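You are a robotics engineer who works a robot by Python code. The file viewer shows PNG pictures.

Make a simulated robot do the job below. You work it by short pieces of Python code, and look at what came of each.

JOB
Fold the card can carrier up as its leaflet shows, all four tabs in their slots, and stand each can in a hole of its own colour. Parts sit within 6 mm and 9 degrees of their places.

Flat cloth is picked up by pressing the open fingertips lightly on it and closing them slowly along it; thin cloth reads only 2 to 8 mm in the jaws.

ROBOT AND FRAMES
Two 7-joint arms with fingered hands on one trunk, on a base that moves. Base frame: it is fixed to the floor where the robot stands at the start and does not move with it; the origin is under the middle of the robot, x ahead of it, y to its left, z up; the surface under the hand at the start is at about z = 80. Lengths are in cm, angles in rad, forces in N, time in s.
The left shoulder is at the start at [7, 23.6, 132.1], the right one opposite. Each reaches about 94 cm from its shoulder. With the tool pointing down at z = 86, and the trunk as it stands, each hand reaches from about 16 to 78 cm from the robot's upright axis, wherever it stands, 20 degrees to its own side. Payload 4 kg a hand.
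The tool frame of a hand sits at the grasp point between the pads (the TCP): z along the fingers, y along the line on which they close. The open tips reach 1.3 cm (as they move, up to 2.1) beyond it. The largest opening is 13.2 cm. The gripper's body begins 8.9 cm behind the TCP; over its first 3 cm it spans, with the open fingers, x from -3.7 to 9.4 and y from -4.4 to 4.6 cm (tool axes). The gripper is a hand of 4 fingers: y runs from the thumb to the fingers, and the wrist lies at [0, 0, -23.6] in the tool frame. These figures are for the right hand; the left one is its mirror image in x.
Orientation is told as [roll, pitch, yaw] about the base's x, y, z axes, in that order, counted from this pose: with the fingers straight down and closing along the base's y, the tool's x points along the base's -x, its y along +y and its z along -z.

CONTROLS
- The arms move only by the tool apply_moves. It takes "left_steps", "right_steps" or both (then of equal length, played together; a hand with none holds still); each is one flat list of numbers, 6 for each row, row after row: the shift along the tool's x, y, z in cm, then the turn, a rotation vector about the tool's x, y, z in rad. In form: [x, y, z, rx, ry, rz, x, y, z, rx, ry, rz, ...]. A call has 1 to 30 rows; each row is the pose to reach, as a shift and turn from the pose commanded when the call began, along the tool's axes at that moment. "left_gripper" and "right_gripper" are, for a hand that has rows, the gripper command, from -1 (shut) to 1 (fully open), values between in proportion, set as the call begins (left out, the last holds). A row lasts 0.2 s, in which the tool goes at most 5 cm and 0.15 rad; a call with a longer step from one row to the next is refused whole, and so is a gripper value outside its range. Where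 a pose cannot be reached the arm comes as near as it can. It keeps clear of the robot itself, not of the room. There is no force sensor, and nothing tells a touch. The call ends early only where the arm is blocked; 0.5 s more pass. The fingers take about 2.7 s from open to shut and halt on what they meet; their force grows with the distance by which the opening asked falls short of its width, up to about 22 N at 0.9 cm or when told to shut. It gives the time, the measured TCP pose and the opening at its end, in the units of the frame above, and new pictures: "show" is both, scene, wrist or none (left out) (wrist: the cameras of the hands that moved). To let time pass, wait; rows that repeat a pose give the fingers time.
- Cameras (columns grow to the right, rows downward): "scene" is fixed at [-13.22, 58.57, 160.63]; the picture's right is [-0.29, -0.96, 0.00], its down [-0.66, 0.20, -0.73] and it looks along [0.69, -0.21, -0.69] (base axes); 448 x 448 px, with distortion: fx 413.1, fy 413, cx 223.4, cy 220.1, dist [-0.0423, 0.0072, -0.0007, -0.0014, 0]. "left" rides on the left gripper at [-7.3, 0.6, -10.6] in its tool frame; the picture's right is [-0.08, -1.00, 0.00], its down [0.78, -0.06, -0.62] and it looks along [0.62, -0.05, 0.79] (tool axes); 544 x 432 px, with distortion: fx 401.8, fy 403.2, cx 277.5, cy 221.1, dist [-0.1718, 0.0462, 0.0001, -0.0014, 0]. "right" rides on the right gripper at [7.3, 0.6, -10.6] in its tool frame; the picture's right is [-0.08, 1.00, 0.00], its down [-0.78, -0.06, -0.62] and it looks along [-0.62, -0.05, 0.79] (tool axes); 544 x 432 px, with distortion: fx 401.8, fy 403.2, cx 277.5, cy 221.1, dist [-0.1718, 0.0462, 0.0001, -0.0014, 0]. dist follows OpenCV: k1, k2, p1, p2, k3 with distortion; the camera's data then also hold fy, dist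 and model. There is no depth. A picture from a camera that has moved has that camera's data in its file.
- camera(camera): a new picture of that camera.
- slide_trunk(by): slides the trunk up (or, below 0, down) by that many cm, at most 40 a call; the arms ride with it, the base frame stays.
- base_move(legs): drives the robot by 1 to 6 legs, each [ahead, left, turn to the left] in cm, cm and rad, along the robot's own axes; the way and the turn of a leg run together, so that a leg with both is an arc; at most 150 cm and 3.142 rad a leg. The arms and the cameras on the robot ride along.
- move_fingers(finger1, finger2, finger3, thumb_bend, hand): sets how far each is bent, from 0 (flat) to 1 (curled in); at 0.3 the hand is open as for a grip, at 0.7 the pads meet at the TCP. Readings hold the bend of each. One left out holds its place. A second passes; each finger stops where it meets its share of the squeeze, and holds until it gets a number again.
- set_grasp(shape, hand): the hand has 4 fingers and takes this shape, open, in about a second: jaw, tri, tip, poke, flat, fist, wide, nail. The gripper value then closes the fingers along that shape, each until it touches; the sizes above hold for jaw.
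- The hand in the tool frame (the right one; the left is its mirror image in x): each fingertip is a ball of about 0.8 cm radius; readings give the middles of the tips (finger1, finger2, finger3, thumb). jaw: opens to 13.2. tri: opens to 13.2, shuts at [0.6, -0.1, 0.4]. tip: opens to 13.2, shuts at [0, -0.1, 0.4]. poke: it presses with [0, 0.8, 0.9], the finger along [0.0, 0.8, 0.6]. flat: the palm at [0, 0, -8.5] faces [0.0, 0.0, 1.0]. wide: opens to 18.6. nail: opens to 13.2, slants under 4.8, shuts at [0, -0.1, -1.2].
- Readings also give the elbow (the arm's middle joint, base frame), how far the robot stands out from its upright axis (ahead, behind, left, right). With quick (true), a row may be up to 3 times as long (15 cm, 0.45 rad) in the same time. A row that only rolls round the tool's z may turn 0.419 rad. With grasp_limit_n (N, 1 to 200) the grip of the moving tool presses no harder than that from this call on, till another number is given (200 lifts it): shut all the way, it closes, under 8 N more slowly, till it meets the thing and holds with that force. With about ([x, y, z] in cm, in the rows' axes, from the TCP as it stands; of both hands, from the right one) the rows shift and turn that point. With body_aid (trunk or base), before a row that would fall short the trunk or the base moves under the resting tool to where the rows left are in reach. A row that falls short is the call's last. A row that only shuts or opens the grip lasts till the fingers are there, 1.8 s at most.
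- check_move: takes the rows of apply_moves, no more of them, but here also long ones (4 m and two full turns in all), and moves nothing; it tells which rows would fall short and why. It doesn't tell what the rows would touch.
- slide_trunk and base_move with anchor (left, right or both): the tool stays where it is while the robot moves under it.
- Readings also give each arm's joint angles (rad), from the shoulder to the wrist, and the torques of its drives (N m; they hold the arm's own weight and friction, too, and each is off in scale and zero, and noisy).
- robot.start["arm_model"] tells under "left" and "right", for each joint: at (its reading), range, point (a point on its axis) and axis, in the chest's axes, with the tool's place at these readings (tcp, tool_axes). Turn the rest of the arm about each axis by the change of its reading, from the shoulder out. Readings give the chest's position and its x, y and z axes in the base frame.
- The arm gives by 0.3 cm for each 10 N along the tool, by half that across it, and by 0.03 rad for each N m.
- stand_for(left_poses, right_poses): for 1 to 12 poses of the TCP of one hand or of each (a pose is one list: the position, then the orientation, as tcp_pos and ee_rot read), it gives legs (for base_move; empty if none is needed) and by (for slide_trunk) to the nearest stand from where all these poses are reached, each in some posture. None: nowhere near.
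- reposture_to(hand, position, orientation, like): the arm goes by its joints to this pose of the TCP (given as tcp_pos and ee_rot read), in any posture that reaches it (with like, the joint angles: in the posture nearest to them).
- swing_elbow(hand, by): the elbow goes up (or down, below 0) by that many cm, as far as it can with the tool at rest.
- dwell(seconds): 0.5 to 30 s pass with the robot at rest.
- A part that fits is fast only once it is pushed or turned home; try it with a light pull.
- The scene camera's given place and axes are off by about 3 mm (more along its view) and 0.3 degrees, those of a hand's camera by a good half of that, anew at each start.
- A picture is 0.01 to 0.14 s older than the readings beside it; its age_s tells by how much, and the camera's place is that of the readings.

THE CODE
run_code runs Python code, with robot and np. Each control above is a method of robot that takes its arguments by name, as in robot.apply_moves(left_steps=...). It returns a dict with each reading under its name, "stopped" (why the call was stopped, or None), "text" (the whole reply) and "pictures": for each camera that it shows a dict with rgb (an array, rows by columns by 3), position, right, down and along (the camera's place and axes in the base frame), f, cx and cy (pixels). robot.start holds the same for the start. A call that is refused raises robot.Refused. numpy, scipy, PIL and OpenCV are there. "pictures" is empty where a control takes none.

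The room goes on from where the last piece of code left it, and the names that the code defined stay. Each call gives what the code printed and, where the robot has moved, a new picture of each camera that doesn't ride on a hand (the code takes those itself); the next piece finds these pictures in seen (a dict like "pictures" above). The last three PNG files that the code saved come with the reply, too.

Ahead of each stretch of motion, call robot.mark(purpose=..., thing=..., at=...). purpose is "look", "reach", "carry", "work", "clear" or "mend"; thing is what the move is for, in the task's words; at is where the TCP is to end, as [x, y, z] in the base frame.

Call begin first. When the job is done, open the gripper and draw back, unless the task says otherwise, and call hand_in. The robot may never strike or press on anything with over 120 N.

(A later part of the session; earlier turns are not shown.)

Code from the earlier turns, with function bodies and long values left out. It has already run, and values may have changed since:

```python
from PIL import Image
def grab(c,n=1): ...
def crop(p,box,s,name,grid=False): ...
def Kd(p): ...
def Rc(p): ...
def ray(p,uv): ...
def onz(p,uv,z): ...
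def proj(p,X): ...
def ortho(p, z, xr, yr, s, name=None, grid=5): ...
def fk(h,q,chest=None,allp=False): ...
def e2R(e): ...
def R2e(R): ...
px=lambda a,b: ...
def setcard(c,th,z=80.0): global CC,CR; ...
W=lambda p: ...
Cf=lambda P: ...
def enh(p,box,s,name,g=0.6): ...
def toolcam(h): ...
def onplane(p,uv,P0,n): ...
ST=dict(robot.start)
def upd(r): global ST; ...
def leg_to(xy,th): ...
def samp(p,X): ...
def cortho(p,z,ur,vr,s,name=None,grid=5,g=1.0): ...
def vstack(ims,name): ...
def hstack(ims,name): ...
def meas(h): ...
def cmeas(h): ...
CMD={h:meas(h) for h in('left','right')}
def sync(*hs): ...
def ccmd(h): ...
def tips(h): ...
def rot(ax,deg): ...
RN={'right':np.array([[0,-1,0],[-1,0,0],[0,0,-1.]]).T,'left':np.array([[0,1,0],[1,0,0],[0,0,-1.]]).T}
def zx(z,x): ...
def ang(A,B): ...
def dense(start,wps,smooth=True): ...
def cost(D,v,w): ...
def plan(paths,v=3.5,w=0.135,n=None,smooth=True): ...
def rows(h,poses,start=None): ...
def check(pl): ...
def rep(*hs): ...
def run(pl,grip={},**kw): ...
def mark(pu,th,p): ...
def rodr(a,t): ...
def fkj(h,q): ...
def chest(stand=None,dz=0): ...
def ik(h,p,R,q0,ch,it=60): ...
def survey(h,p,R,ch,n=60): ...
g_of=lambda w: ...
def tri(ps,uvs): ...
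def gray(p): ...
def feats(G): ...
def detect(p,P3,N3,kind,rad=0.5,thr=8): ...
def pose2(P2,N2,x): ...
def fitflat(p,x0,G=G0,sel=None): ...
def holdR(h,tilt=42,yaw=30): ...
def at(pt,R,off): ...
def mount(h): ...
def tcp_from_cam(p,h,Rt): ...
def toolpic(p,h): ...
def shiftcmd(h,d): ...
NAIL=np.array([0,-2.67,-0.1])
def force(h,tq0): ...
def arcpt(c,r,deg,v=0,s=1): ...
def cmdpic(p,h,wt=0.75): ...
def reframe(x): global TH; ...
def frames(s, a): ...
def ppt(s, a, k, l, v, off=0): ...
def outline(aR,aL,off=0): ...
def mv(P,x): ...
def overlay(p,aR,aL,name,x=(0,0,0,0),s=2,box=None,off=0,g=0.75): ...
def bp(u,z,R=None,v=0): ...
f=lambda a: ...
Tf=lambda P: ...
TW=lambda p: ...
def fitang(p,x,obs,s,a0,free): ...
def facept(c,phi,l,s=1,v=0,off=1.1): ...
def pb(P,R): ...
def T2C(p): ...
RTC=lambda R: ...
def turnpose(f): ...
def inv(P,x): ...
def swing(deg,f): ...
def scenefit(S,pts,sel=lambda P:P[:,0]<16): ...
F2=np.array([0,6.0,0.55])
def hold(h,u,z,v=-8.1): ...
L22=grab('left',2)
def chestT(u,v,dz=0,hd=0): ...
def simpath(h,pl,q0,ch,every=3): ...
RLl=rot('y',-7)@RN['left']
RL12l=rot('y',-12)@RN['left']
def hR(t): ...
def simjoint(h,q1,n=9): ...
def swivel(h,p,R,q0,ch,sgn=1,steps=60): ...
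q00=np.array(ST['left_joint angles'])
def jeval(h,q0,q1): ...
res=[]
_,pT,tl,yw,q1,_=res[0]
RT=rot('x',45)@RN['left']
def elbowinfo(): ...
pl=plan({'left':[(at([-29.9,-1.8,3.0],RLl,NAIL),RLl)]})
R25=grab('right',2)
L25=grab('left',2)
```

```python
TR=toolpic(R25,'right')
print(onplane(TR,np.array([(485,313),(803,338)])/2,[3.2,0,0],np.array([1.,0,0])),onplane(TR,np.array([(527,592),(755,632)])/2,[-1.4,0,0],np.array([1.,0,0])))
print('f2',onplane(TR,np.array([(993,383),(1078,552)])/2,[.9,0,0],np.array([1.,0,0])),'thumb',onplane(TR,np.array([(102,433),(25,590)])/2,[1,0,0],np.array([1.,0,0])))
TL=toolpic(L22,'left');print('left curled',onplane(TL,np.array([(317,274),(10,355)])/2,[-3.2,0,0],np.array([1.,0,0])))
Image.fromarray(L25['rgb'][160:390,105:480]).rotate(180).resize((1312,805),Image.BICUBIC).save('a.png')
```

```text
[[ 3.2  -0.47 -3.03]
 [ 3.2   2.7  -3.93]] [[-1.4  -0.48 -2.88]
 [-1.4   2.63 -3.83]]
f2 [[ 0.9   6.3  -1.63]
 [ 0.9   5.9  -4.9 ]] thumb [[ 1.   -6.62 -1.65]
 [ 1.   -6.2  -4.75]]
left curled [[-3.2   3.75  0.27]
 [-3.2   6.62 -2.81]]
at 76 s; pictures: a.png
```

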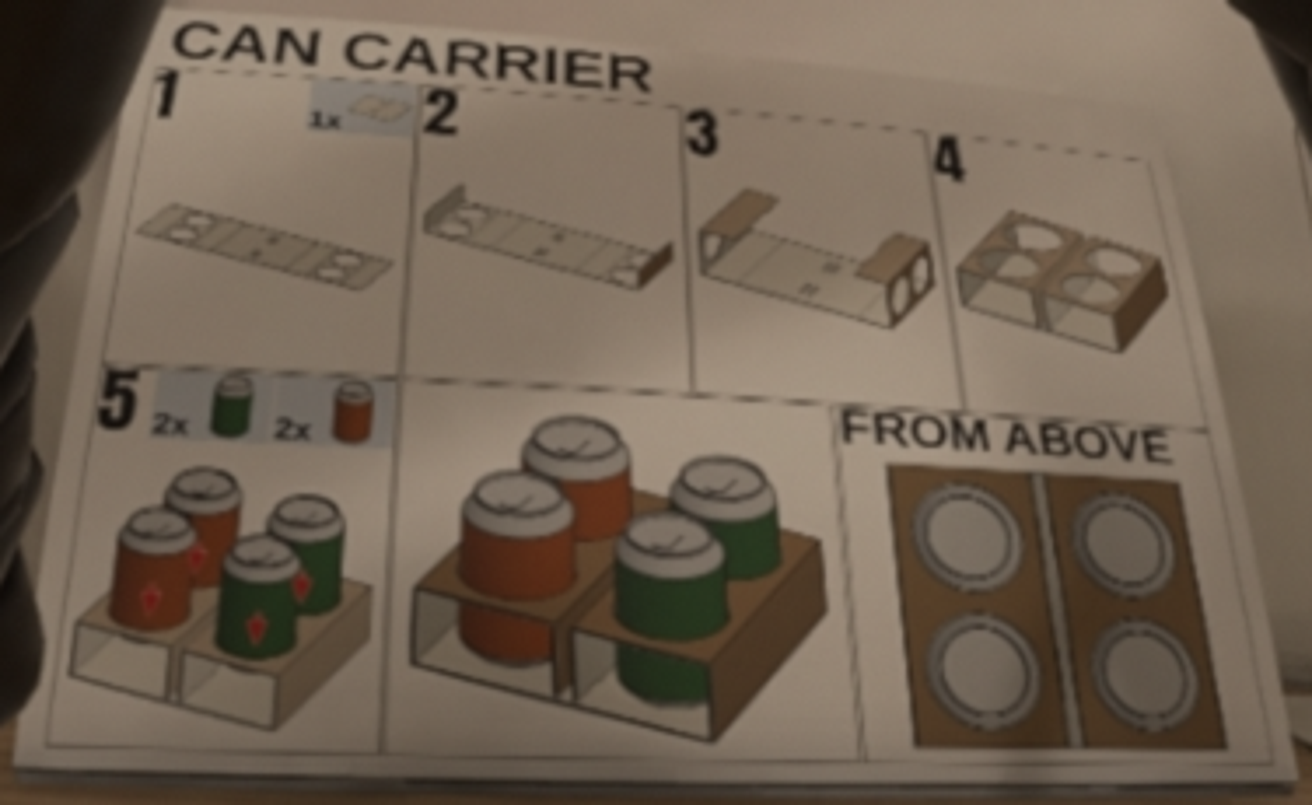

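```python
reframe([0.3,-0.22,0,-0.03])
mark('reach','left end flap',at([-30,-1.8,1.5],RLl,NAIL))
Rm=rot('z',8)@rot('x',33)@RN['left']
pl=plan({'left':[([-19.5,-6,7],rot('z',8)@rot('x',40)@RN['left']),([-21,-1.8,6],Rm)]},v=2.5)
simpath('left',pl['left'],ST['left_joint angles'],chest(),2)
run(pl,{'left':g_of(4.2)});elbowinfo()
pl=plan({'left':[([-25,-1.8,4.5],rot('x',10)@RLl),(at([-30,-1.8,1.5],RLl,NAIL),RLl)]},v=2.5,w=0.1);check(pl)
simpath('left',pl['left'],ST['left_joint angles'],chest(),2)
```

```text
0 e 0.0 [-0.27  1.05 -0.48  2.33 -0.16 -0.81 -0.56] elbow(T) [-33.44 -59.07  33.39] wrist(T) [-19.6  -35.23  27.49]
   2 e 0.0 [-0.08  0.91 -0.51  2.22 -0.38 -0.92 -0.43] elbow(T) [-31.39 -55.26  29.21] wrist(T) [-19.22 -29.91  27.18]
   4 e 0.0 [ 0.09  0.76 -0.48  2.08 -0.68 -0.99 -0.26] elbow(T) [-29.11 -50.27  26.11] wrist(T) [-19.69 -23.75  27.78]
   6 e 0.0 [ 0.23  0.65 -0.44  1.93 -0.99 -1.   -0.12] elbow(T) [-27.37 -45.37  24.83] wrist(T) [-21.04 -18.22  29.02]
left tcp [-21.03  -1.7    6.11] err [-0.03  0.1   0.11] rerr [0.17 0.02 0.08] elbow [-29.73 -46.22  24.5 ] w 5.03 q [0.225, 0.653, -0.443, 1.95, -0.986, -1.009, -0.112]
   tips(tool) [[-2.26, 10.23, -1.22], [-0.02, 2.94, -1.04], [2.3, 10.22, -1.21], [-0.02, -3.4, -1.04]] tq [10.59, 6.32, 5.98, 6.13, 1.0, 0.2, 0.0]
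left elbow table [-27.21 -45.69  24.61] radius seen 8.6
every row is in reach
left fingertips at the last pose, as now bent (base frame): [[55.0, 56.5, 84.2], [56.6, 64.3, 83.3], [59.5, 56.9, 84.2], [56.1, 69.9, 82.3]]
   0 e 0.0 [ 0.27  0.63 -0.42  1.9  -1.11 -0.98 -0.06] elbow(T) [-27.22 -44.14  24.99] wrist(T) [-21.82 -16.91  29.89]
   2 e 0.0 [ 0.43  0.58 -0.4   1.72 -1.45 -0.87  0.06] elbow(T) [-27.1  -39.37  26.17] wrist(T) [-24.81 -11.92  32.2 ]
   4 e 0.0 [ 0.69  0.67 -0.69  1.52 -1.47 -0.6   0.1 ] elbow(T) [-30.49 -35.21  31.61] wrist(T) [-27.    -7.32  33.77]
   6 e 0.0 [ 0.92  0.64 -0.99  1.22 -1.47 -0.41  0.05] elbow(T) [-30.29 -30.33  35.59] wrist(T) [-28.3   -2.34  32.93]
   7 e 0.0 [ 0.96  0.6  -1.05  1.12 -1.47 -0.38  0.02] elbow(T) [-29.59 -28.94  36.19] wrist(T) [-28.65  -1.05  32.19]
at 78 s; pictures: scene
```

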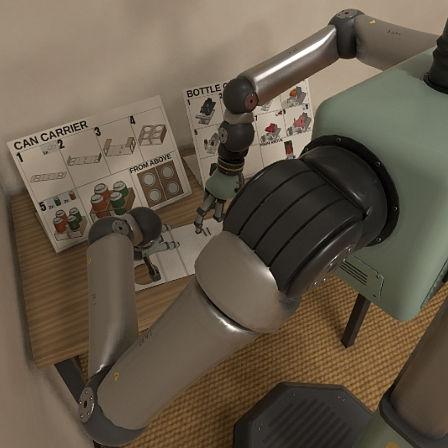

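```python
run(pl);elbowinfo()
o=swivel('left',*ccmd('left'),ST['left_joint angles'],chest())
for qq,el in o[::3]: print('   ',qq,Tf(W(el)))
```

```text
left tcp [-27.26  -1.96   1.66] err [ 0.08 -0.16 -0.07] rerr [-0.11 -0.33 -0.12] elbow [-33.5  -29.97  36.41] w 4.09 q [0.967, 0.627, -1.072, 1.166, -1.463, -0.356, 0.047]
   tips(tool) [[-2.31, 10.12, -1.02], [-0.02, 2.8, -1.09], [2.28, 10.11, -0.97], [-0.06, -3.13, -1.16]] tq [18.63, 4.49, 7.18, 3.87, -0.08, 0.13, 0.04]
left elbow table [-29.95 -29.23  36.52] radius seen 8.3
    [ 0.97  0.62 -1.08  1.14 -1.46 -0.36  0.03] [-29.93 -28.87  36.43]
    [ 1.1   0.65 -1.34  1.18 -1.35 -0.2   0.11] [-31.01 -28.19  39.25]
    [ 1.23  0.66 -1.6   1.23 -1.23 -0.05  0.2 ] [-31.57 -27.29  42.18]
    [ 1.36  0.65 -1.85  1.27 -1.1   0.08  0.29] [-31.61 -26.19  45.15]
    [ 1.49  0.61 -2.1   1.31 -0.95  0.19  0.4 ] [-31.07 -24.89  48.1 ]
    [ 1.6   0.55 -2.34  1.35 -0.77  0.29  0.53] [-29.92 -23.44  50.93]
    [ 1.7   0.47 -2.56  1.38 -0.58  0.36  0.67] [-28.13 -21.85  53.45]
at 80 s; pictures: scene
```

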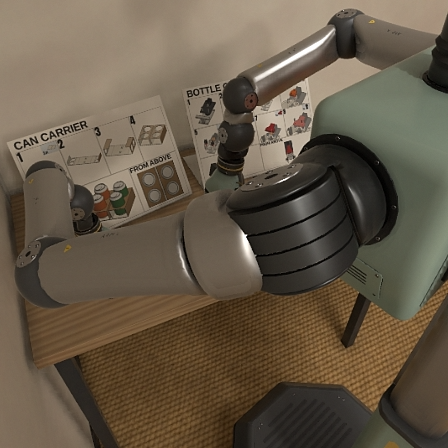

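```python
upd(robot.swing_elbow(hand='left',by=10));rep('left');elbowinfo()
qr0=np.array(ST['right_joint angles'])
for mid in([-2,-9,7],[-5,-8.5,6]):
    pl=plan({'right':[(mid,hR(38))]});q=simpath('right',pl['right'],qr0,chest(),3)
    o=swivel('right',mid,hR(38),q,chest(),-1)
    for qq,el in o[::4]: print('     sw',qq,Tf(W(el)))
for qs in([0.7,0.1,-1.6,1.7,-0.4,-1.7,0.7],[0.9,0.1,-1.7,1.7,-0.9,-1.4,1.2]):
    q1,e,pts=ik('right',[0,-9,7],hR(38),qs,chest());print(q1,pts[3]);simjoint('right',q1,6)
```

```text
left tcp [-27.3   -1.92   1.65] err [ 0.03 -0.12 -0.08] rerr [-0.   -0.22 -0.12] elbow [-35.31 -27.16  45.91] w 4.09 q [1.393, 0.658, -1.904, 1.299, -1.066, 0.096, 0.321]
   tips(tool) [[-2.31, 10.12, -1.02], [-0.02, 2.8, -1.09], [2.28, 10.11, -0.97], [-0.06, -3.13, -1.16]] tq [19.3, 1.98, 7.6, 0.56, 0.0, 0.16, -0.06]
left elbow table [-31.58 -26.31  46.02] radius seen 8.1
   0 e 0.0 [ 1.51  0.32 -1.85  1.83 -1.11 -0.19  1.56] elbow(T) [37.94 -1.07 49.33] wrist(T) [11.15 -4.72 41.33]
   3 e 0.0 [ 1.49  0.   -1.96  1.87 -1.35 -0.56  2.12] elbow(T) [27.46 -3.32 48.28] wrist(T) [  4.49 -16.16  38.16]
   6 e 1.0 [ 1.55 -0.4  -2.22  1.74 -1.47 -0.52  2.62] elbow(T) [ 15.83 -10.38  49.62] wrist(T) [ -0.55 -26.07  32.87]
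     sw [ 1.55 -0.4  -2.22  1.74 -1.47 -0.52  2.62] [ 15.83 -10.38  49.62]
   0 e 0.0 [ 1.51  0.31 -1.85  1.82 -1.11 -0.19  1.56] elbow(T) [37.7  -1.09 49.27] wrist(T) [10.91 -4.67 41.24]
   3 e 0.0 [ 1.48 -0.03 -1.96  1.8  -1.33 -0.55  2.08] elbow(T) [26.36 -3.81 47.83] wrist(T) [  2.94 -15.73  37.61]
   6 e 1.2 [ 1.48 -0.4  -2.18  1.6  -1.47 -0.56  2.49] elbow(T) [ 15.85 -10.67  47.48] wrist(T) [ -3.14 -24.72  32.09]
     sw [ 1.48 -0.4  -2.18  1.6  -1.47 -0.56  2.49] [ 15.85 -10.67  47.48]
[ 0.49  0.2  -1.34  1.91 -0.44 -1.9   0.49] [ 34.39 -14.82  21.91]
  tcp [ 0.68 -4.08 10.82] z [-0.2  -0.05 -0.98] lowest tip 9.4 elbow(T) [39.   -1.03 49.43] wrist [ 6.73 -1.52 41.57]
  tcp [-6.21 -6.06  8.78] z [-0.41  0.08 -0.91] lowest tip 6.6 elbow(T) [38.25 -2.21 42.9 ] wrist [ 5.97 -4.94 37.08]
  tcp [-10.51  -7.09   8.69] z [-0.53  0.25 -0.81] lowest tip 6.2 elbow(T) [37.88 -4.63 36.64] wrist [ 5.63 -8.56 33.34]
  tcp [-10.99  -7.03   8.96] z [-0.51  0.43 -0.75] lowest tip 6.7 elbow(T) [37.86 -8.23 30.92] wrist [  5.68 -12.22  30.27]
  tcp [-7.28 -7.05  8.39] z [-0.32  0.59 -0.74] lowest tip 6.8 elbow(T) [ 38.17 -12.87  25.98] wrist [  6.07 -15.78  27.75]
  tcp [-0. -9.  7.] z [-0.01  0.62 -0.79] lowest tip 6.6 elbow(T) [ 38.76 -18.38  22.02] wrist [  6.79 -19.2   25.66]
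[ 0.27  0.05 -1.    1.85 -1.12 -2.01  0.82] [ 31.93 -22.3   18.94]
  tcp [ 0.68 -4.08 10.82] z [-0.2  -0.05 -0.98] lowest tip 9.4 elbow(T) [39.   -1.03 49.43] wrist [ 6.73 -1.52 41.57]
  tcp [-5.44 -6.92  8.5 ] z [-0.35  0.08 -0.93] lowest tip 6.6 elbow(T) [37.29 -2.66 41.56] wrist [ 4.76 -5.62 37.5 ]
  tcp [-9.52 -8.78  8.17] z [-0.45  0.22 -0.86] lowest tip 6.0 elbow(T) [36.17 -6.17 34.13] wrist [ 3.63 -9.39 34.36]
  tcp [-10.31  -9.13   8.48] z [-0.44  0.39 -0.81] lowest tip 6.4 elbow(T) [ 35.61 -11.38  27.63] wrist [  3.3  -12.56  31.71]
  tcp [-7.11 -8.66  8.17] z [-0.29  0.54 -0.79] lowest tip 6.7 elbow(T) [ 35.54 -18.01  22.49] wrist [  3.77 -15.13  29.1 ]
  tcp [-0.   -8.99  6.99] z [-0.01  0.62 -0.79] lowest tip 6.6 elbow(T) [ 35.84 -25.68  19.05] wrist [  5.12 -17.39  26.13]
at 82 s; pictures: scene
```

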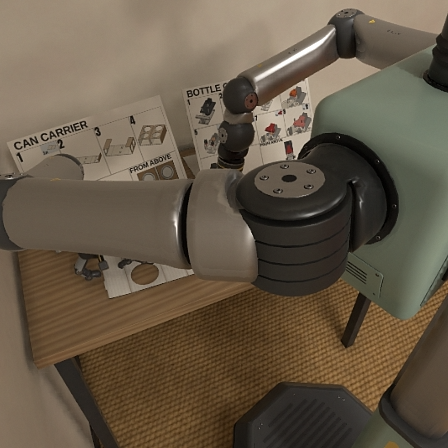

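```python
pT=np.array([0.,-10,7.5]);RT=rot('z',6)@hR(38)
q1,e,pts=ik('right',pT,RT,[0.75,0.2,-1.75,1.9,0.0,-1.8,0.5],chest());print(q1,e,pts[3]);simjoint('right',q1,7)
CM=dict(CMD);CMD['right']=(W(pT),CR@RT)
pl=plan({'right':[(at([-19.7,-8.1,1.8],hR(38),F2),hR(38))]});simpath('right',pl['right'],q1,chest(),2);CMD.update(CM)
```

```text
[ 0.64  0.26 -1.58  1.98 -0.04 -1.86  0.24] 0.011584967183974969 [ 35.05 -10.76  24.6 ]
  tcp [ 0.68 -4.08 10.82] z [-0.2  -0.05 -0.98] lowest tip 9.4 elbow(T) [39.   -1.03 49.43] wrist [ 6.73 -1.52 41.57]
  tcp [-5.55 -5.67  9.1 ] z [-0.41  0.05 -0.91] lowest tip 6.9 elbow(T) [38.68 -1.75 44.71] wrist [ 6.63 -4.26 37.58]
  tcp [-9.97 -6.71  9.09] z [-0.55  0.19 -0.81] lowest tip 6.5 elbow(T) [38.54 -3.1  40.11] wrist [ 6.74 -7.32 34.1 ]
  tcp [-11.74  -6.94   9.71] z [-0.59  0.35 -0.73] lowest tip 7.2 elbow(T) [38.58 -5.09 35.72] wrist [  7.04 -10.6   31.14]
  tcp [-10.47  -6.84   9.89] z [-0.52  0.51 -0.69] lowest tip 7.8 elbow(T) [38.79 -7.66 31.63] wrist [  7.49 -14.01  28.71]
  tcp [-6.32 -7.45  9.07] z [-0.34  0.61 -0.72] lowest tip 7.7 elbow(T) [ 39.16 -10.77  27.93] wrist [  8.08 -17.48  26.8 ]
  tcp [  0.01 -10.     7.5 ] z [-0.08  0.61 -0.79] lowest tip 7.1 elbow(T) [ 39.68 -14.36  24.71] wrist [  8.77 -20.94  25.36]
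   0 e 0.0 [ 0.64  0.22 -1.57  1.93 -0.03 -1.84  0.24] elbow(T) [ 38.33 -14.62  24.53] wrist(T) [ 11.34 -22.75  25.01]
   2 e 0.0 [ 0.64  0.06 -1.56  1.69 -0.02 -1.79  0.24] elbow(T) [ 32.96 -15.91  24.34] wrist(T) [  5.52 -22.33  23.25]
   4 e 0.0 [ 0.65 -0.11 -1.54  1.41 -0.01 -1.7   0.25] elbow(T) [ 27.35 -17.76  24.99] wrist(T) [ -0.33 -22.    21.68]
   5 e 0.0 [ 0.65 -0.15 -1.54  1.33 -0.01 -1.68  0.25] elbow(T) [ 25.87 -18.35  25.31] wrist(T) [ -1.81 -21.95  21.32]
at 82 s; pictures: none, as the robot has not moved
```

```python
mark('reach','hold left top panel',at([-19.7,-8.1,1.8],hR(38),F2))
upd(robot.reposture_to(hand='right',position=W(pT).tolist(),orientation=R2e(CR@RT).tolist(),like=q1.tolist()))
CMD['right']=(W(pT),CR@RT);rep('right')
pl=plan({'right':[(at([-19.7,-8.1,1.8],hR(38),F2),hR(38))]});check(pl);run(pl);print(tips('right'))
R26=cmdpic(grab('right',2),'right');L26=cmdpic(grab('left',2),'left')
xr=fitflat(R26,[0,0,0,0]);xl=fitflat(L26,[-.4,.2,0,-.2]);print(xr[:3],xl[:3])
overlay(R26,[0,0,88],[0,0,0],'a.png');overlay(L26,[0,0,88],[0,0,0],'b.png');
```

```text
right tcp [ 0.05 -9.99  7.64] err [0.05 0.01 0.14] rerr [-0.24  0.04 -0.15] elbow [ 35.33 -10.73  23.88] w 4.87 q [0.632, 0.262, -1.564, 1.995, -0.07, -1.868, 0.262]
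   tips(tool) [[2.31, -2.25, -4.41], [-0.02, 6.15, 0.5], [-2.32, -2.27, -4.43], [0.01, -5.78, 0.23]] tq [11.97, -2.46, 5.38, 7.14, 0.51, -0.03, -0.03]
every row is in reach
right fingertips at the last pose, as now bent (base frame): [[46.7, 49.8, 84.3], [50.7, 58.6, 82.0], [50.3, 50.1, 87.1], [51.7, 46.7, 81.9]]
right tcp [-13.77  -8.5    2.16] err [-0.07 -0.07  0.01] rerr [ 0.05 -0.17  0.12] elbow [ 21.77 -15.67  24.83] w 4.87 q [0.651, -0.148, -1.531, 1.344, -0.044, -1.688, 0.283]
   tips(tool) [[2.31, -2.25, -4.41], [-0.02, 6.15, 0.5], [-2.32, -2.27, -4.43], [0.01, -5.78, 0.23]] tq [12.9, -7.8, 4.98, 7.47, 0.67, 0.12, 0.0]
[[-11.49 -13.04   4.18]
 [-19.92  -8.19   1.85]
 [-11.44  -9.4    7.05]
 [ -7.99  -8.36   1.91]]
(array([-0.11,  0.43,  0.01, -0.05]), np.int64(8), np.float64(0.008884605508220619)) (array([-0.36,  0.18,  0.01, -0.2 ]), np.int64(23), np.float64(0.007617110987457819))
at 87 s; pictures: scene, a.png, b.png
```

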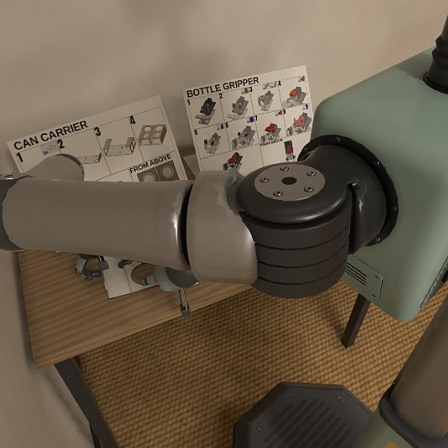

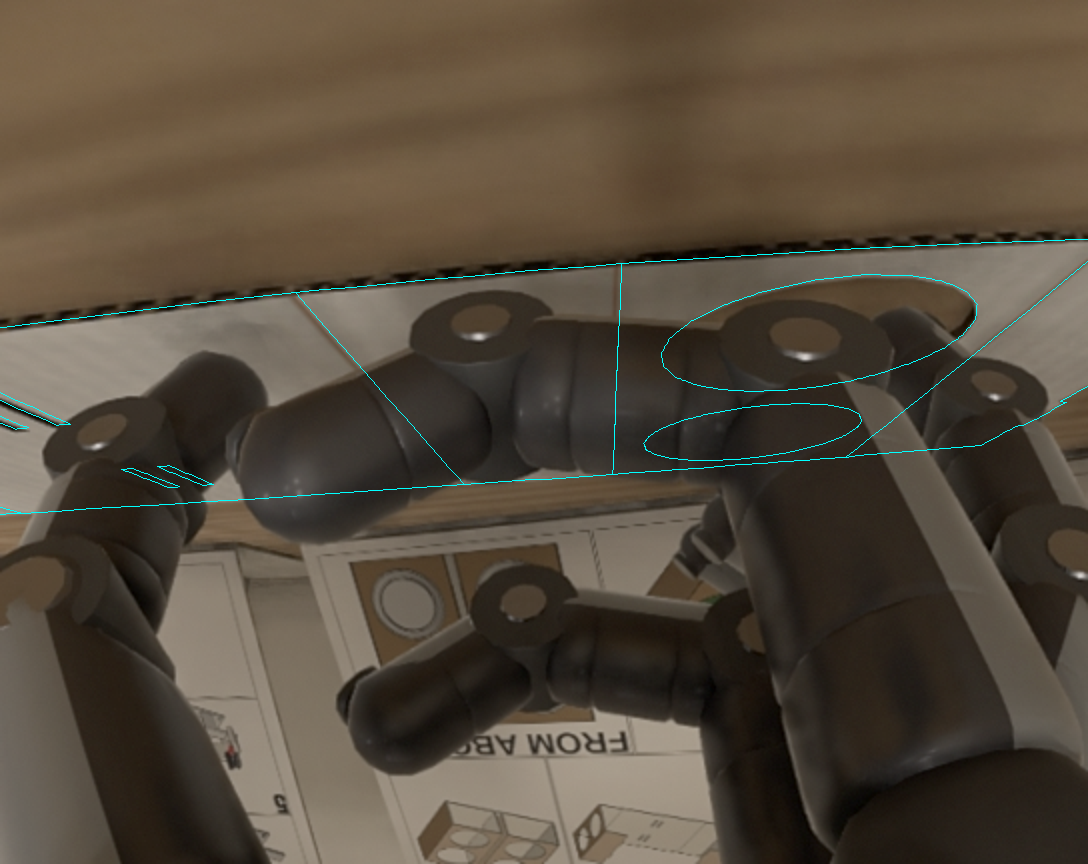

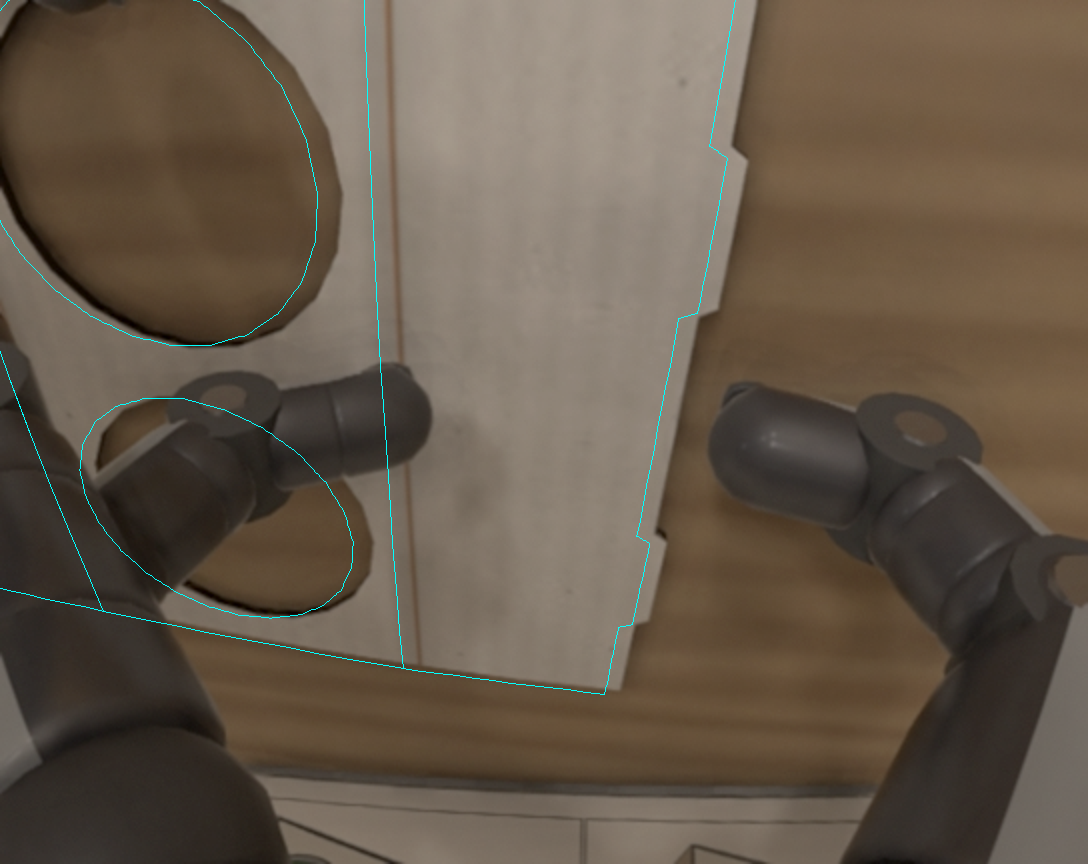

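```python
TL=toolpic(L26,'left')
print(onplane(TL,np.array([(764,449),(722,404),(709,449),(390,415),(411,374),(432,415)])/2,[0,0,0],np.array([1.,0,0])))
print(ST['left_fingertips'],proj(TL,ST['left_fingertips'])*2)
print('edge by left cam',Cf(onz(L26,np.array([(690,360),(676,440)])/2,CC[2]-0.15)),'nail',ccmd('left')[0]+ccmd('left')[1]@NAIL)
```

```text
[[ 0.   -3.19 -1.09]
 [ 0.   -2.71  0.04]
 [ 0.   -2.31 -1.18]
 [ 0.    2.53 -0.84]
 [ 0.    2.37  0.31]
 [ 0.    1.9  -0.77]]
[[-2.31, 10.12, -1.02], [-0.02, 2.8, -1.09], [2.28, 10.11, -0.97], [-0.06, -3.13, -1.16]] [[-131.44  262.19]
 [ 369.25  422.83]
 [ -22.74  498.01]
 [ 762.28  448.57]]
edge by left cam [[-29.45  -1.71  -0.15]
 [-29.5    0.1   -0.15]] nail [-30.   -1.8   1.5]
at 87 s; pictures: none, as the robot has not moved
```

```python
OL=np.array([-0.38,-0.05,-0.15])
TQ={h:np.array(ST[h+'_joint torques']) for h in('left','right')}
mark('work','fold left end flap',at(OL+[-29.6,-1.5,-0.4],RLl,NAIL))
run(plan({'right':[(at([-19.6,-8.1,0.3],hR(38),F2),hR(38))],'left':[(at(OL+[-29.6,-1.5,-0.4],RLl,NAIL),RLl)]},n=4))
for h in TQ: print(h,'F',force(h,TQ[h]),tips(h))
R27=grab('right',2);L27=grab('left',2)
overlay(R27,[0,0,88],[0,0,0],'a.png');overlay(L27,[0,0,88],[0,0,0],'b.png',(OL[0],OL[1],0,OL[2]));
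```

```text
right tcp [-13.63  -8.31   1.51] err [-0.03  0.13  0.86] rerr [ 0.39 -0.04  0.39] elbow [ 21.77 -15.67  24.83] w 4.61 q [0.651, -0.152, -1.55, 1.321, -0.04, -1.667, 0.291]
   tips(tool) [[2.31, -2.25, -4.41], [-0.02, 6.15, 0.5], [-2.32, -2.27, -4.43], [-0.04, -5.79, -0.08]] tq [3.52, -5.69, 1.26, 3.72, 0.0, 1.71, 0.09]
left tcp [-27.32  -1.67  -0.15] err [-0.   -0.12  0.17] rerr [-0.11  0.07  0.11] elbow [-34.67 -26.46  44.69] w 4.11 q [1.363, 0.623, -1.918, 1.234, -1.037, 0.105, 0.3]
   tips(tool) [[-2.31, 10.12, -1.02], [-0.02, 2.8, -1.09], [2.28, 10.11, -0.97], [-0.04, -3.01, -1.35]] tq [18.87, 0.51, 6.34, 0.21, 0.5, 0.19, 0.04]
left F [-0.71 -0.51  2.75] [[-17.39  -3.96   2.09]
 [-24.67  -1.68   1.27]
 [-17.41   0.63   2.03]
 [-30.47  -1.72   0.83]]
right F [ 4.24  3.86 20.64] [[-11.32 -12.84   3.5 ]
 [-19.79  -8.02   1.21]
 [-11.29  -9.22   6.39]
 [ -7.84  -8.28   1.52]]
at 88 s; pictures: scene, a.png, b.png
```

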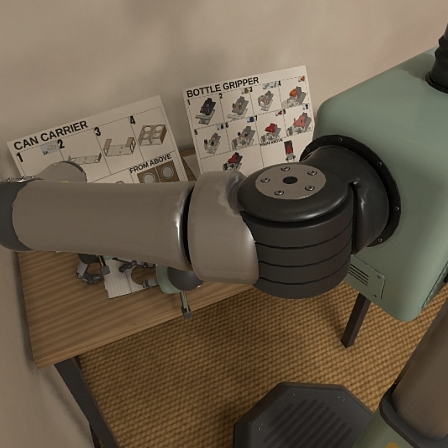

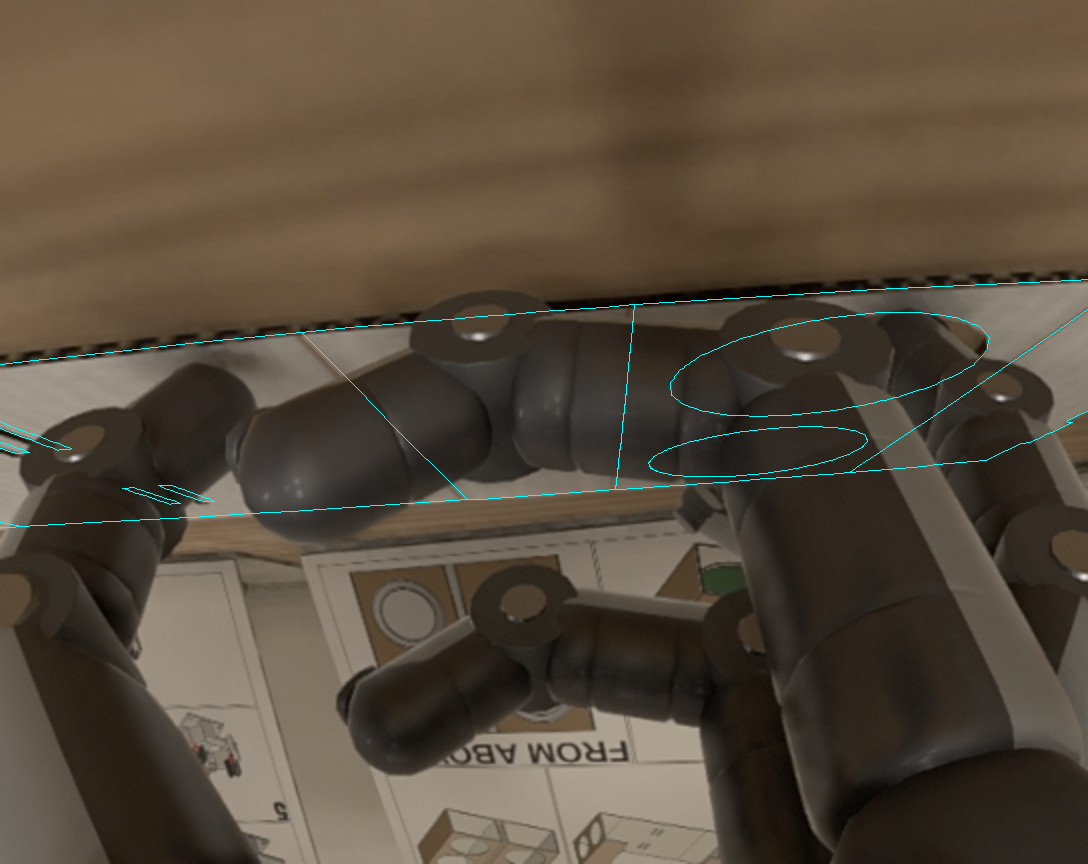

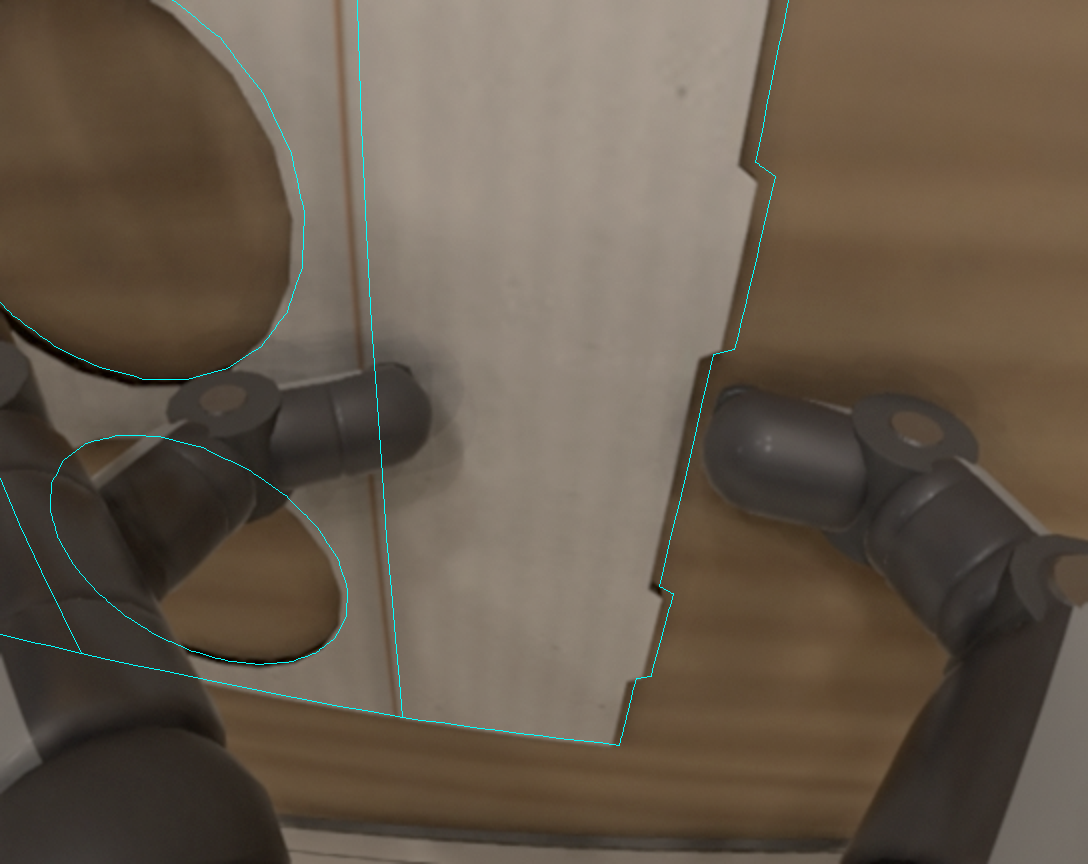

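```python
def larc(r_,d,v=-1.55): return (at(arcpt((23.95,-0.4),r_,d,v,-1),RLl,NAIL),RLl)
run(plan({'left':[(at([-28.4,-1.55,-0.55],RLl,NAIL),RLl)]},n=5));print('F',force('left',TQ['left']))
L28=grab('left',1)
run({'left':[larc(4.42,d) for d in(0,3,7,11)]});print('F',force('left',TQ['left']))
L29=grab('left',1)
for p in(L28,L29): print(fitflat(p,[-.2,0,0,-.15],sel=lambda P:P[:,0]>-24)[:3])
hstack([enh(p,(150,0,450,390),2.2,'a.png',0.8) for p in(L28,L29)],'a.png')
```

```text
left tcp [-26.33  -1.47  -0.05] err [-0.59  0.08  0.27] rerr [0.17 0.64 0.29] elbow [-34.36 -26.51  44.68] w 4.5 q [1.363, 0.616, -1.909, 1.262, -1.044, 0.075, 0.333]
   tips(tool) [[-2.31, 10.12, -1.02], [-0.02, 2.8, -1.09], [2.28, 10.11, -0.97], [-0.02, -3.54, -1.22]] tq [14.48, -4.18, 7.05, 3.85, 1.21, 2.35, 0.04]
F [-9.69 -0.02  7.57]
left tcp [-26.36  -1.6    0.72] err [-0.73 -0.05  0.05] rerr [0.06 0.3  0.11] elbow [-34.51 -26.76  45.27] w 4.57 q [1.374, 0.628, -1.902, 1.283, -1.056, 0.075, 0.337]
   tips(tool) [[-2.31, 10.12, -1.02], [-0.02, 2.8, -1.09], [2.28, 10.11, -0.97], [-0.07, -3.38, -1.0]] tq [16.32, -5.12, 8.85, 6.49, 0.44, 3.96, 0.07]
F [-13.99   5.23  -2.76]
(array([-0.4 ,  0.16,  0.01, -0.24]), np.int64(9), np.float64(0.006550232656795804))
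(array([-0.24,  0.  ,  0.  , -0.18]), np.int64(17), np.float64(0.012342136795823362))
at 91 s; pictures: scene, a.png
```

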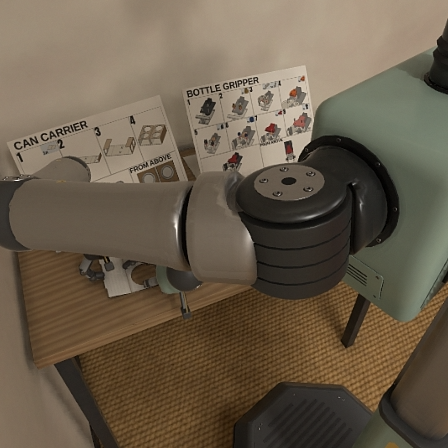

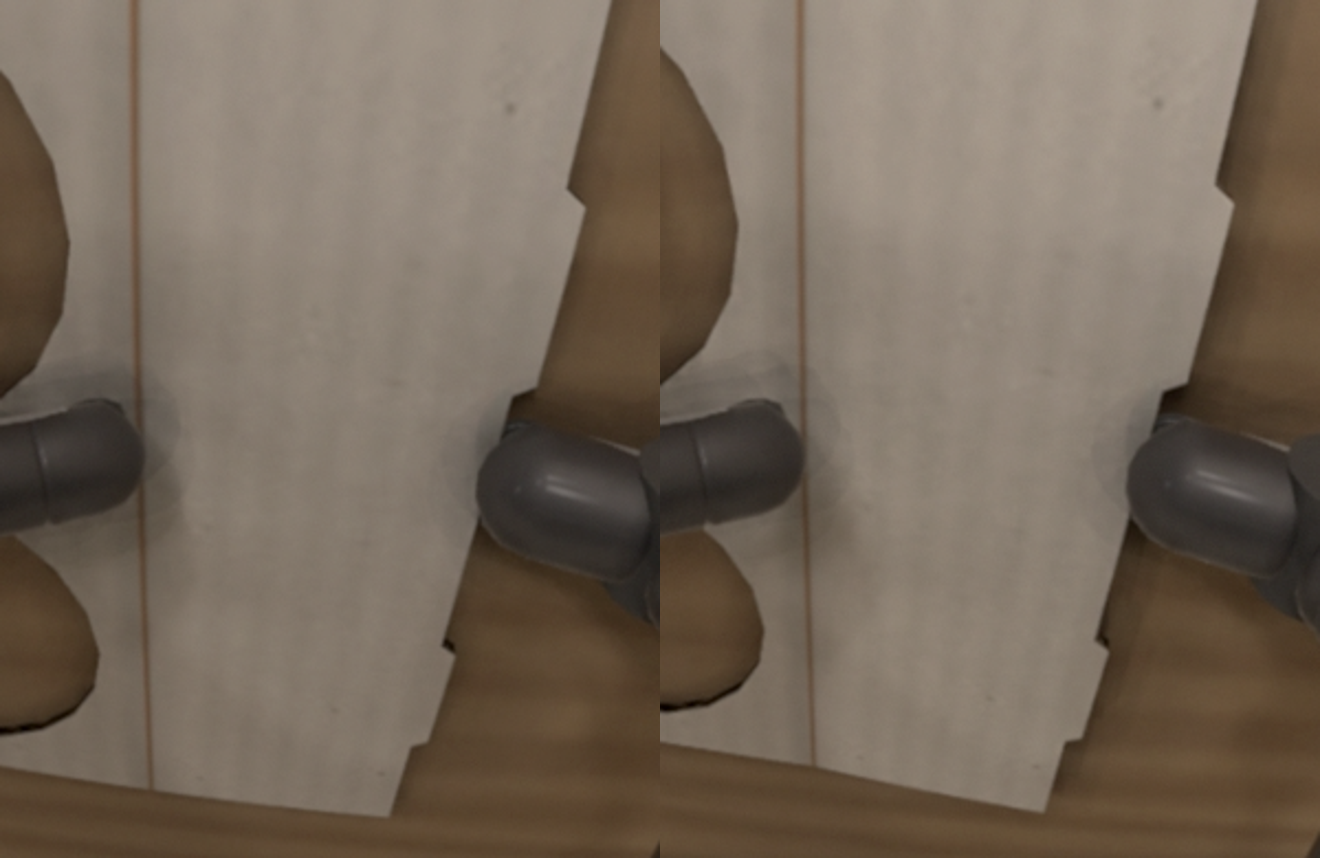

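```python
run({'left':[larc(r_,d) for d,r_ in((15,4.45),(21,4.45),(27,4.45),(33,4.47),(39,4.5),(45,4.55),(51,4.6),(55,4.65))]});print('F',force('left',TQ['left']))
L30=grab('left',1);print(fitflat(L30,[-.2,0,0,-.15],sel=lambda P:P[:,0]>-24)[:3])
overlay(L30,[0,0,88],[0,0,55],'a.png',(-.25,0,0,-.2));
```

```text
left tcp [-24.2   -1.53   4.39] err [-0.24  0.02  0.75] rerr [0.29 0.41 0.  ] elbow [-35.43 -26.65  46.58] w 3.93 q [1.424, 0.646, -1.866, 1.382, -1.124, 0.058, 0.407]
   tips(tool) [[-2.34, 10.04, -1.1], [-0.02, 2.8, -1.09], [2.27, 10.05, -1.11], [-0.02, -2.67, -1.43]] tq [12.0, -4.04, 5.33, 3.94, 1.07, 2.37, 0.14]
F [-10.41   1.11  11.71]
(array([-0.03, -0.16, -0.01, -0.26]), np.int64(21), np.float64(0.02390881603520508))
at 94 s; pictures: scene, a.png
```

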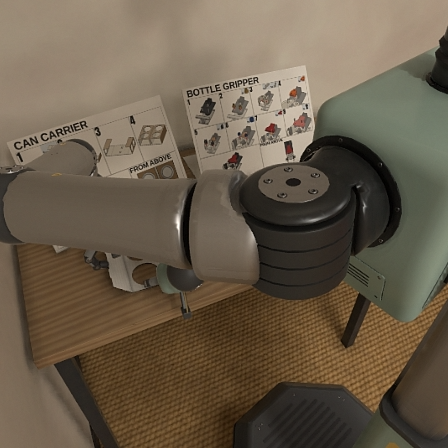

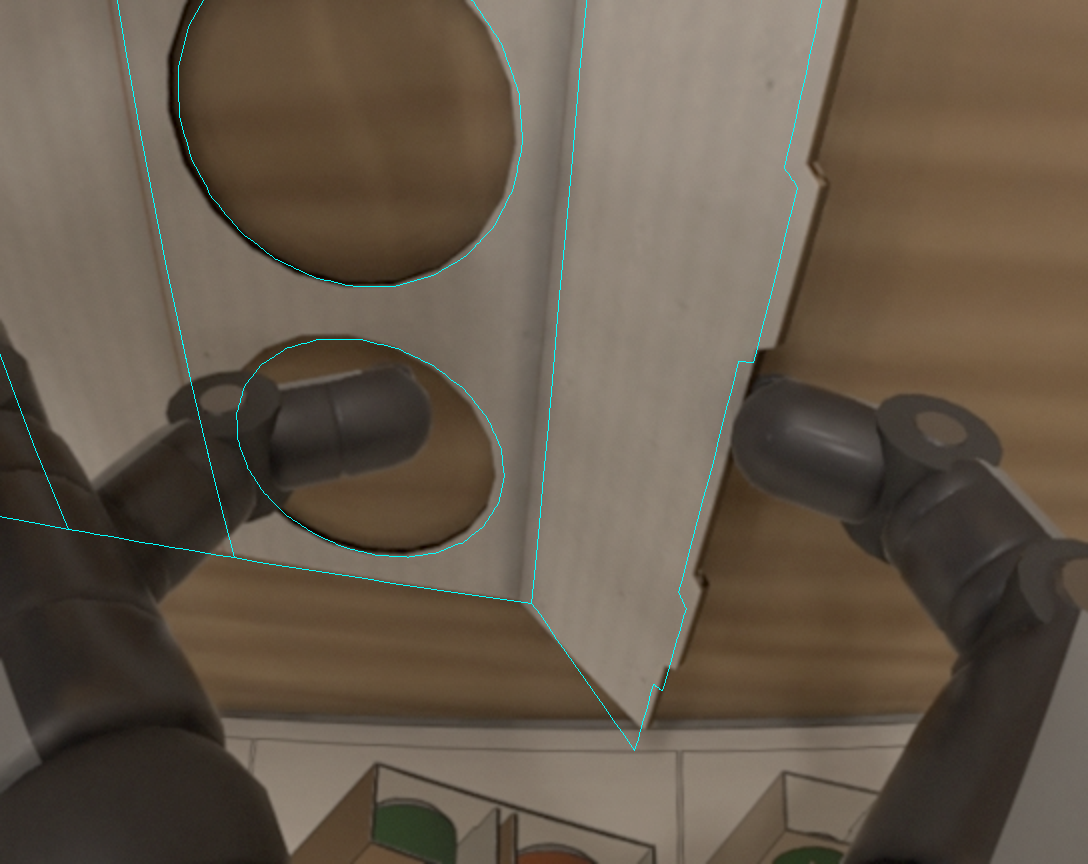

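```python
mark('work','fold left end flap',pb(np.array([-29.6,-0.8,1.0]),RL12l)[0])
run(plan({'left':[larc(5.9,53),pb(np.array([-29.8,-1.2,4.4]),RLl),pb(np.array([-30.5,-0.8,2.6]),RL12l),pb(np.array([-30.0,-0.8,1.15]),RL12l)]},v=1.3))
L31=cmdpic(grab('left',2),'left');x31=fitflat(L31,[-.1,-.1,0,-.2],sel=lambda P:P[:,0]>-23.9)[0];print(x31)
overlay(L31,[0,0,88],[0,0,25],'a.png',x31);
```

```text
left tcp [-26.68  -0.88   0.61] err [ 0.06 -0.08  0.03] rerr [-0.06 -0.15 -0.  ] elbow [-34.31 -26.39  44.69] w 3.97 q [1.367, 0.614, -1.913, 1.169, -1.028, 0.223, 0.255]
   tips(tool) [[-2.34, 10.04, -1.1], [-0.02, 2.8, -1.09], [2.27, 10.05, -1.11], [-0.05, -3.05, -1.21]] tq [20.08, 0.87, 6.69, -0.71, 0.18, 0.41, -0.01]
[ 0.02 -0.24 -0.01 -0.12]
at 96 s; pictures: scene, a.png
```

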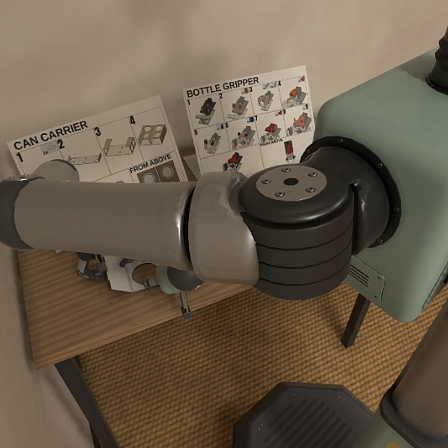

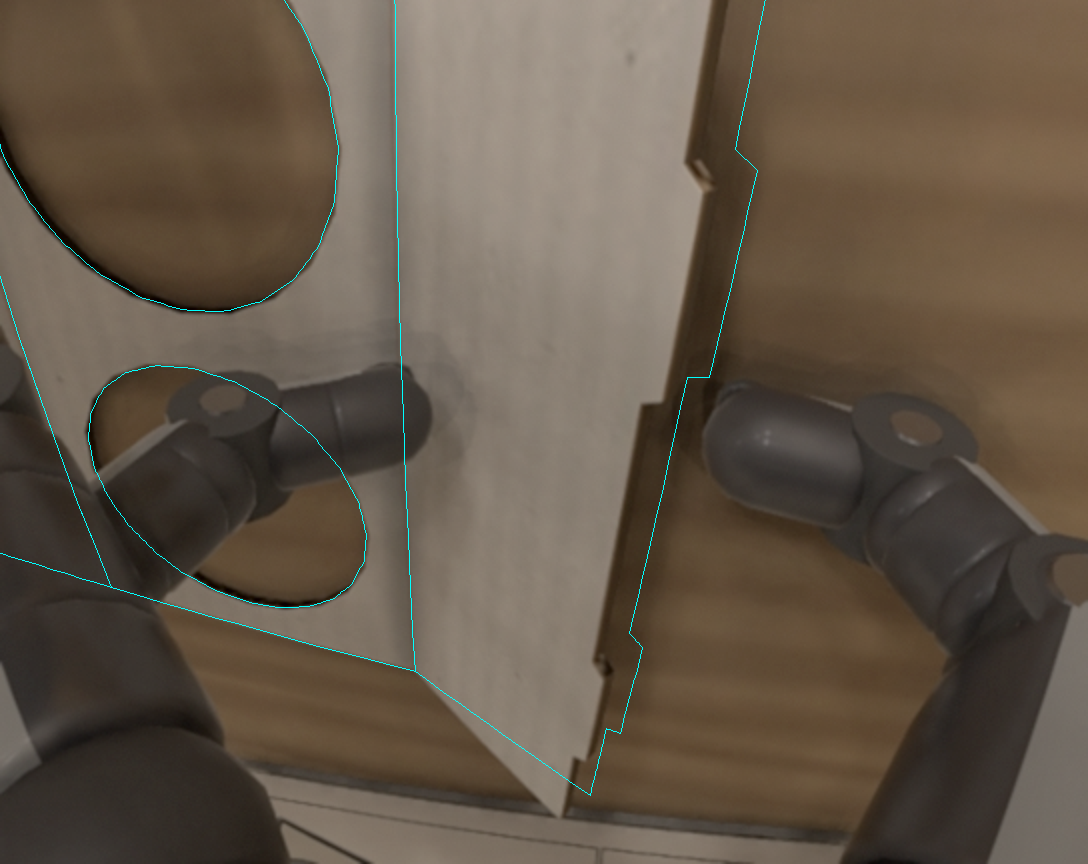

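```python
fitang(L31,x31,[((561,817),(2,5.33,8.33)),((641,404),(2,5.33,-2.6)),((686,162),(2,5.33,-5.6))],-1,[0,0,30],[2])
TQ['left']=np.array(ST['left_joint torques'])
cL=(23.72,-0.15)
wp=[pb(facept(cL,f,l,-1,-0.8,o_),RL12l) for f,l,o_ in((32,4.7,1.15),(42,4.6,1.1),(55,4.5,1.1),(68,4.4,1.1),(81,4.3,1.1),(94,4.2,1.1),(106,4.2,1.15),(116,4.2,1.2),(122,4.2,1.2))]
mark('work','fold left end flap',wp[-1][0])
run({'left':wp});print('F',force('left',TQ['left']))
L32=grab('left',1)
run({'left':[pb(facept(cL,f,4.3,-1,-0.8,1.2),RL12l) for f in(112,97,82,72)]})
L33=cmdpic(grab('left',2),'left')
x32=fitflat(L32,x31,sel=lambda P:P[:,0]>-19)[0];x33=fitflat(L33,x31,sel=lambda P:P[:,0]>-22)[0];print(x32,x33)
overlay(L32,[0,0,88],[0,0,120],'a.png',x32);overlay(L33,[0,0,88],[0,0,88],'b.png',x33);
```

```text
angles [ 0.    0.   35.09] res [0.13 3.17 1.3  0.36 0.58 0.84]
left tcp [-19.42  -0.94   3.51] err [-0.17 -0.14  0.04] rerr [-0.06 -0.03 -0.  ] elbow [-34.2  -25.67  45.4 ] w 4.13 q [1.388, 0.606, -1.838, 1.384, -1.087, 0.108, 0.445]
   tips(tool) [[-2.34, 10.04, -1.1], [-0.02, 2.8, -1.09], [2.27, 10.05, -1.11], [-0.04, -3.12, -1.32]] tq [19.28, -1.14, 8.8, 1.83, 0.82, 1.07, 0.02]
F [-4.96  0.71 -1.72]
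left tcp [-22.95  -0.82   3.  ] err [-0.02 -0.02  0.01] rerr [-0.06 -0.15 -0.  ] elbow [-34.82 -26.15  45.35] w 4.01 q [1.386, 0.63, -1.852, 1.307, -1.082, 0.154, 0.353]
   tips(tool) [[-2.34, 10.04, -1.1], [-0.02, 2.8, -1.09], [2.27, 10.05, -1.11], [0.04, -2.96, -1.16]] tq [19.98, 0.64, 7.48, 0.55, 0.16, 0.23, 0.07]
Traceback (most recent call last):
  File "code70", line 11, in <module>
    x32=fitflat(L32,x31,sel=lambda P:P[:,0]>-19)[0];x33=fitflat(L33,x31,sel=lambda P:P[:,0]>-22)[0];print(x32,x33)
                                                        ~~~~~~~^^^^^^^^^^^^^^^^^^^^^^^^^^^^^^^^^
  File "code14", line 54, in fitflat
    o=least_squares(res,x,loss='soft_l1',f_scale=0.03);x=o.x
  File "code14", line 53, in res
    P,N=pose2(P2[ok],N2[ok],x);return ((onz(p,uv[ok],P[0,2])-P)*N).sum(1)
                                                     ~^^^^^
IndexError: index 0 is out of bounds for axis 0 with size 0
at 100 s; pictures: scene
```

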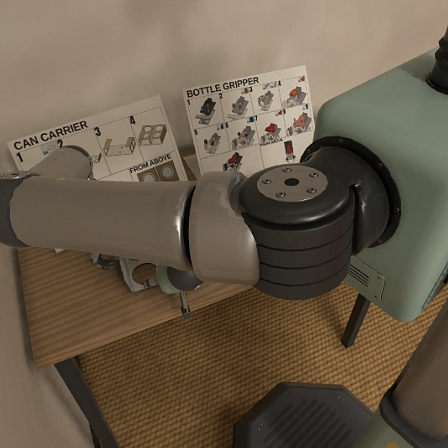

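```python
print(x32)
overlay(L32,[0,0,88],[0,0,120],'a.png',x31);overlay(L33,[0,0,88],[0,0,88],'b.png',x31);
```

```text
[ 0.12 -0.49 -0.03 -0.35]
at 100 s; pictures: a.png, b.png
```

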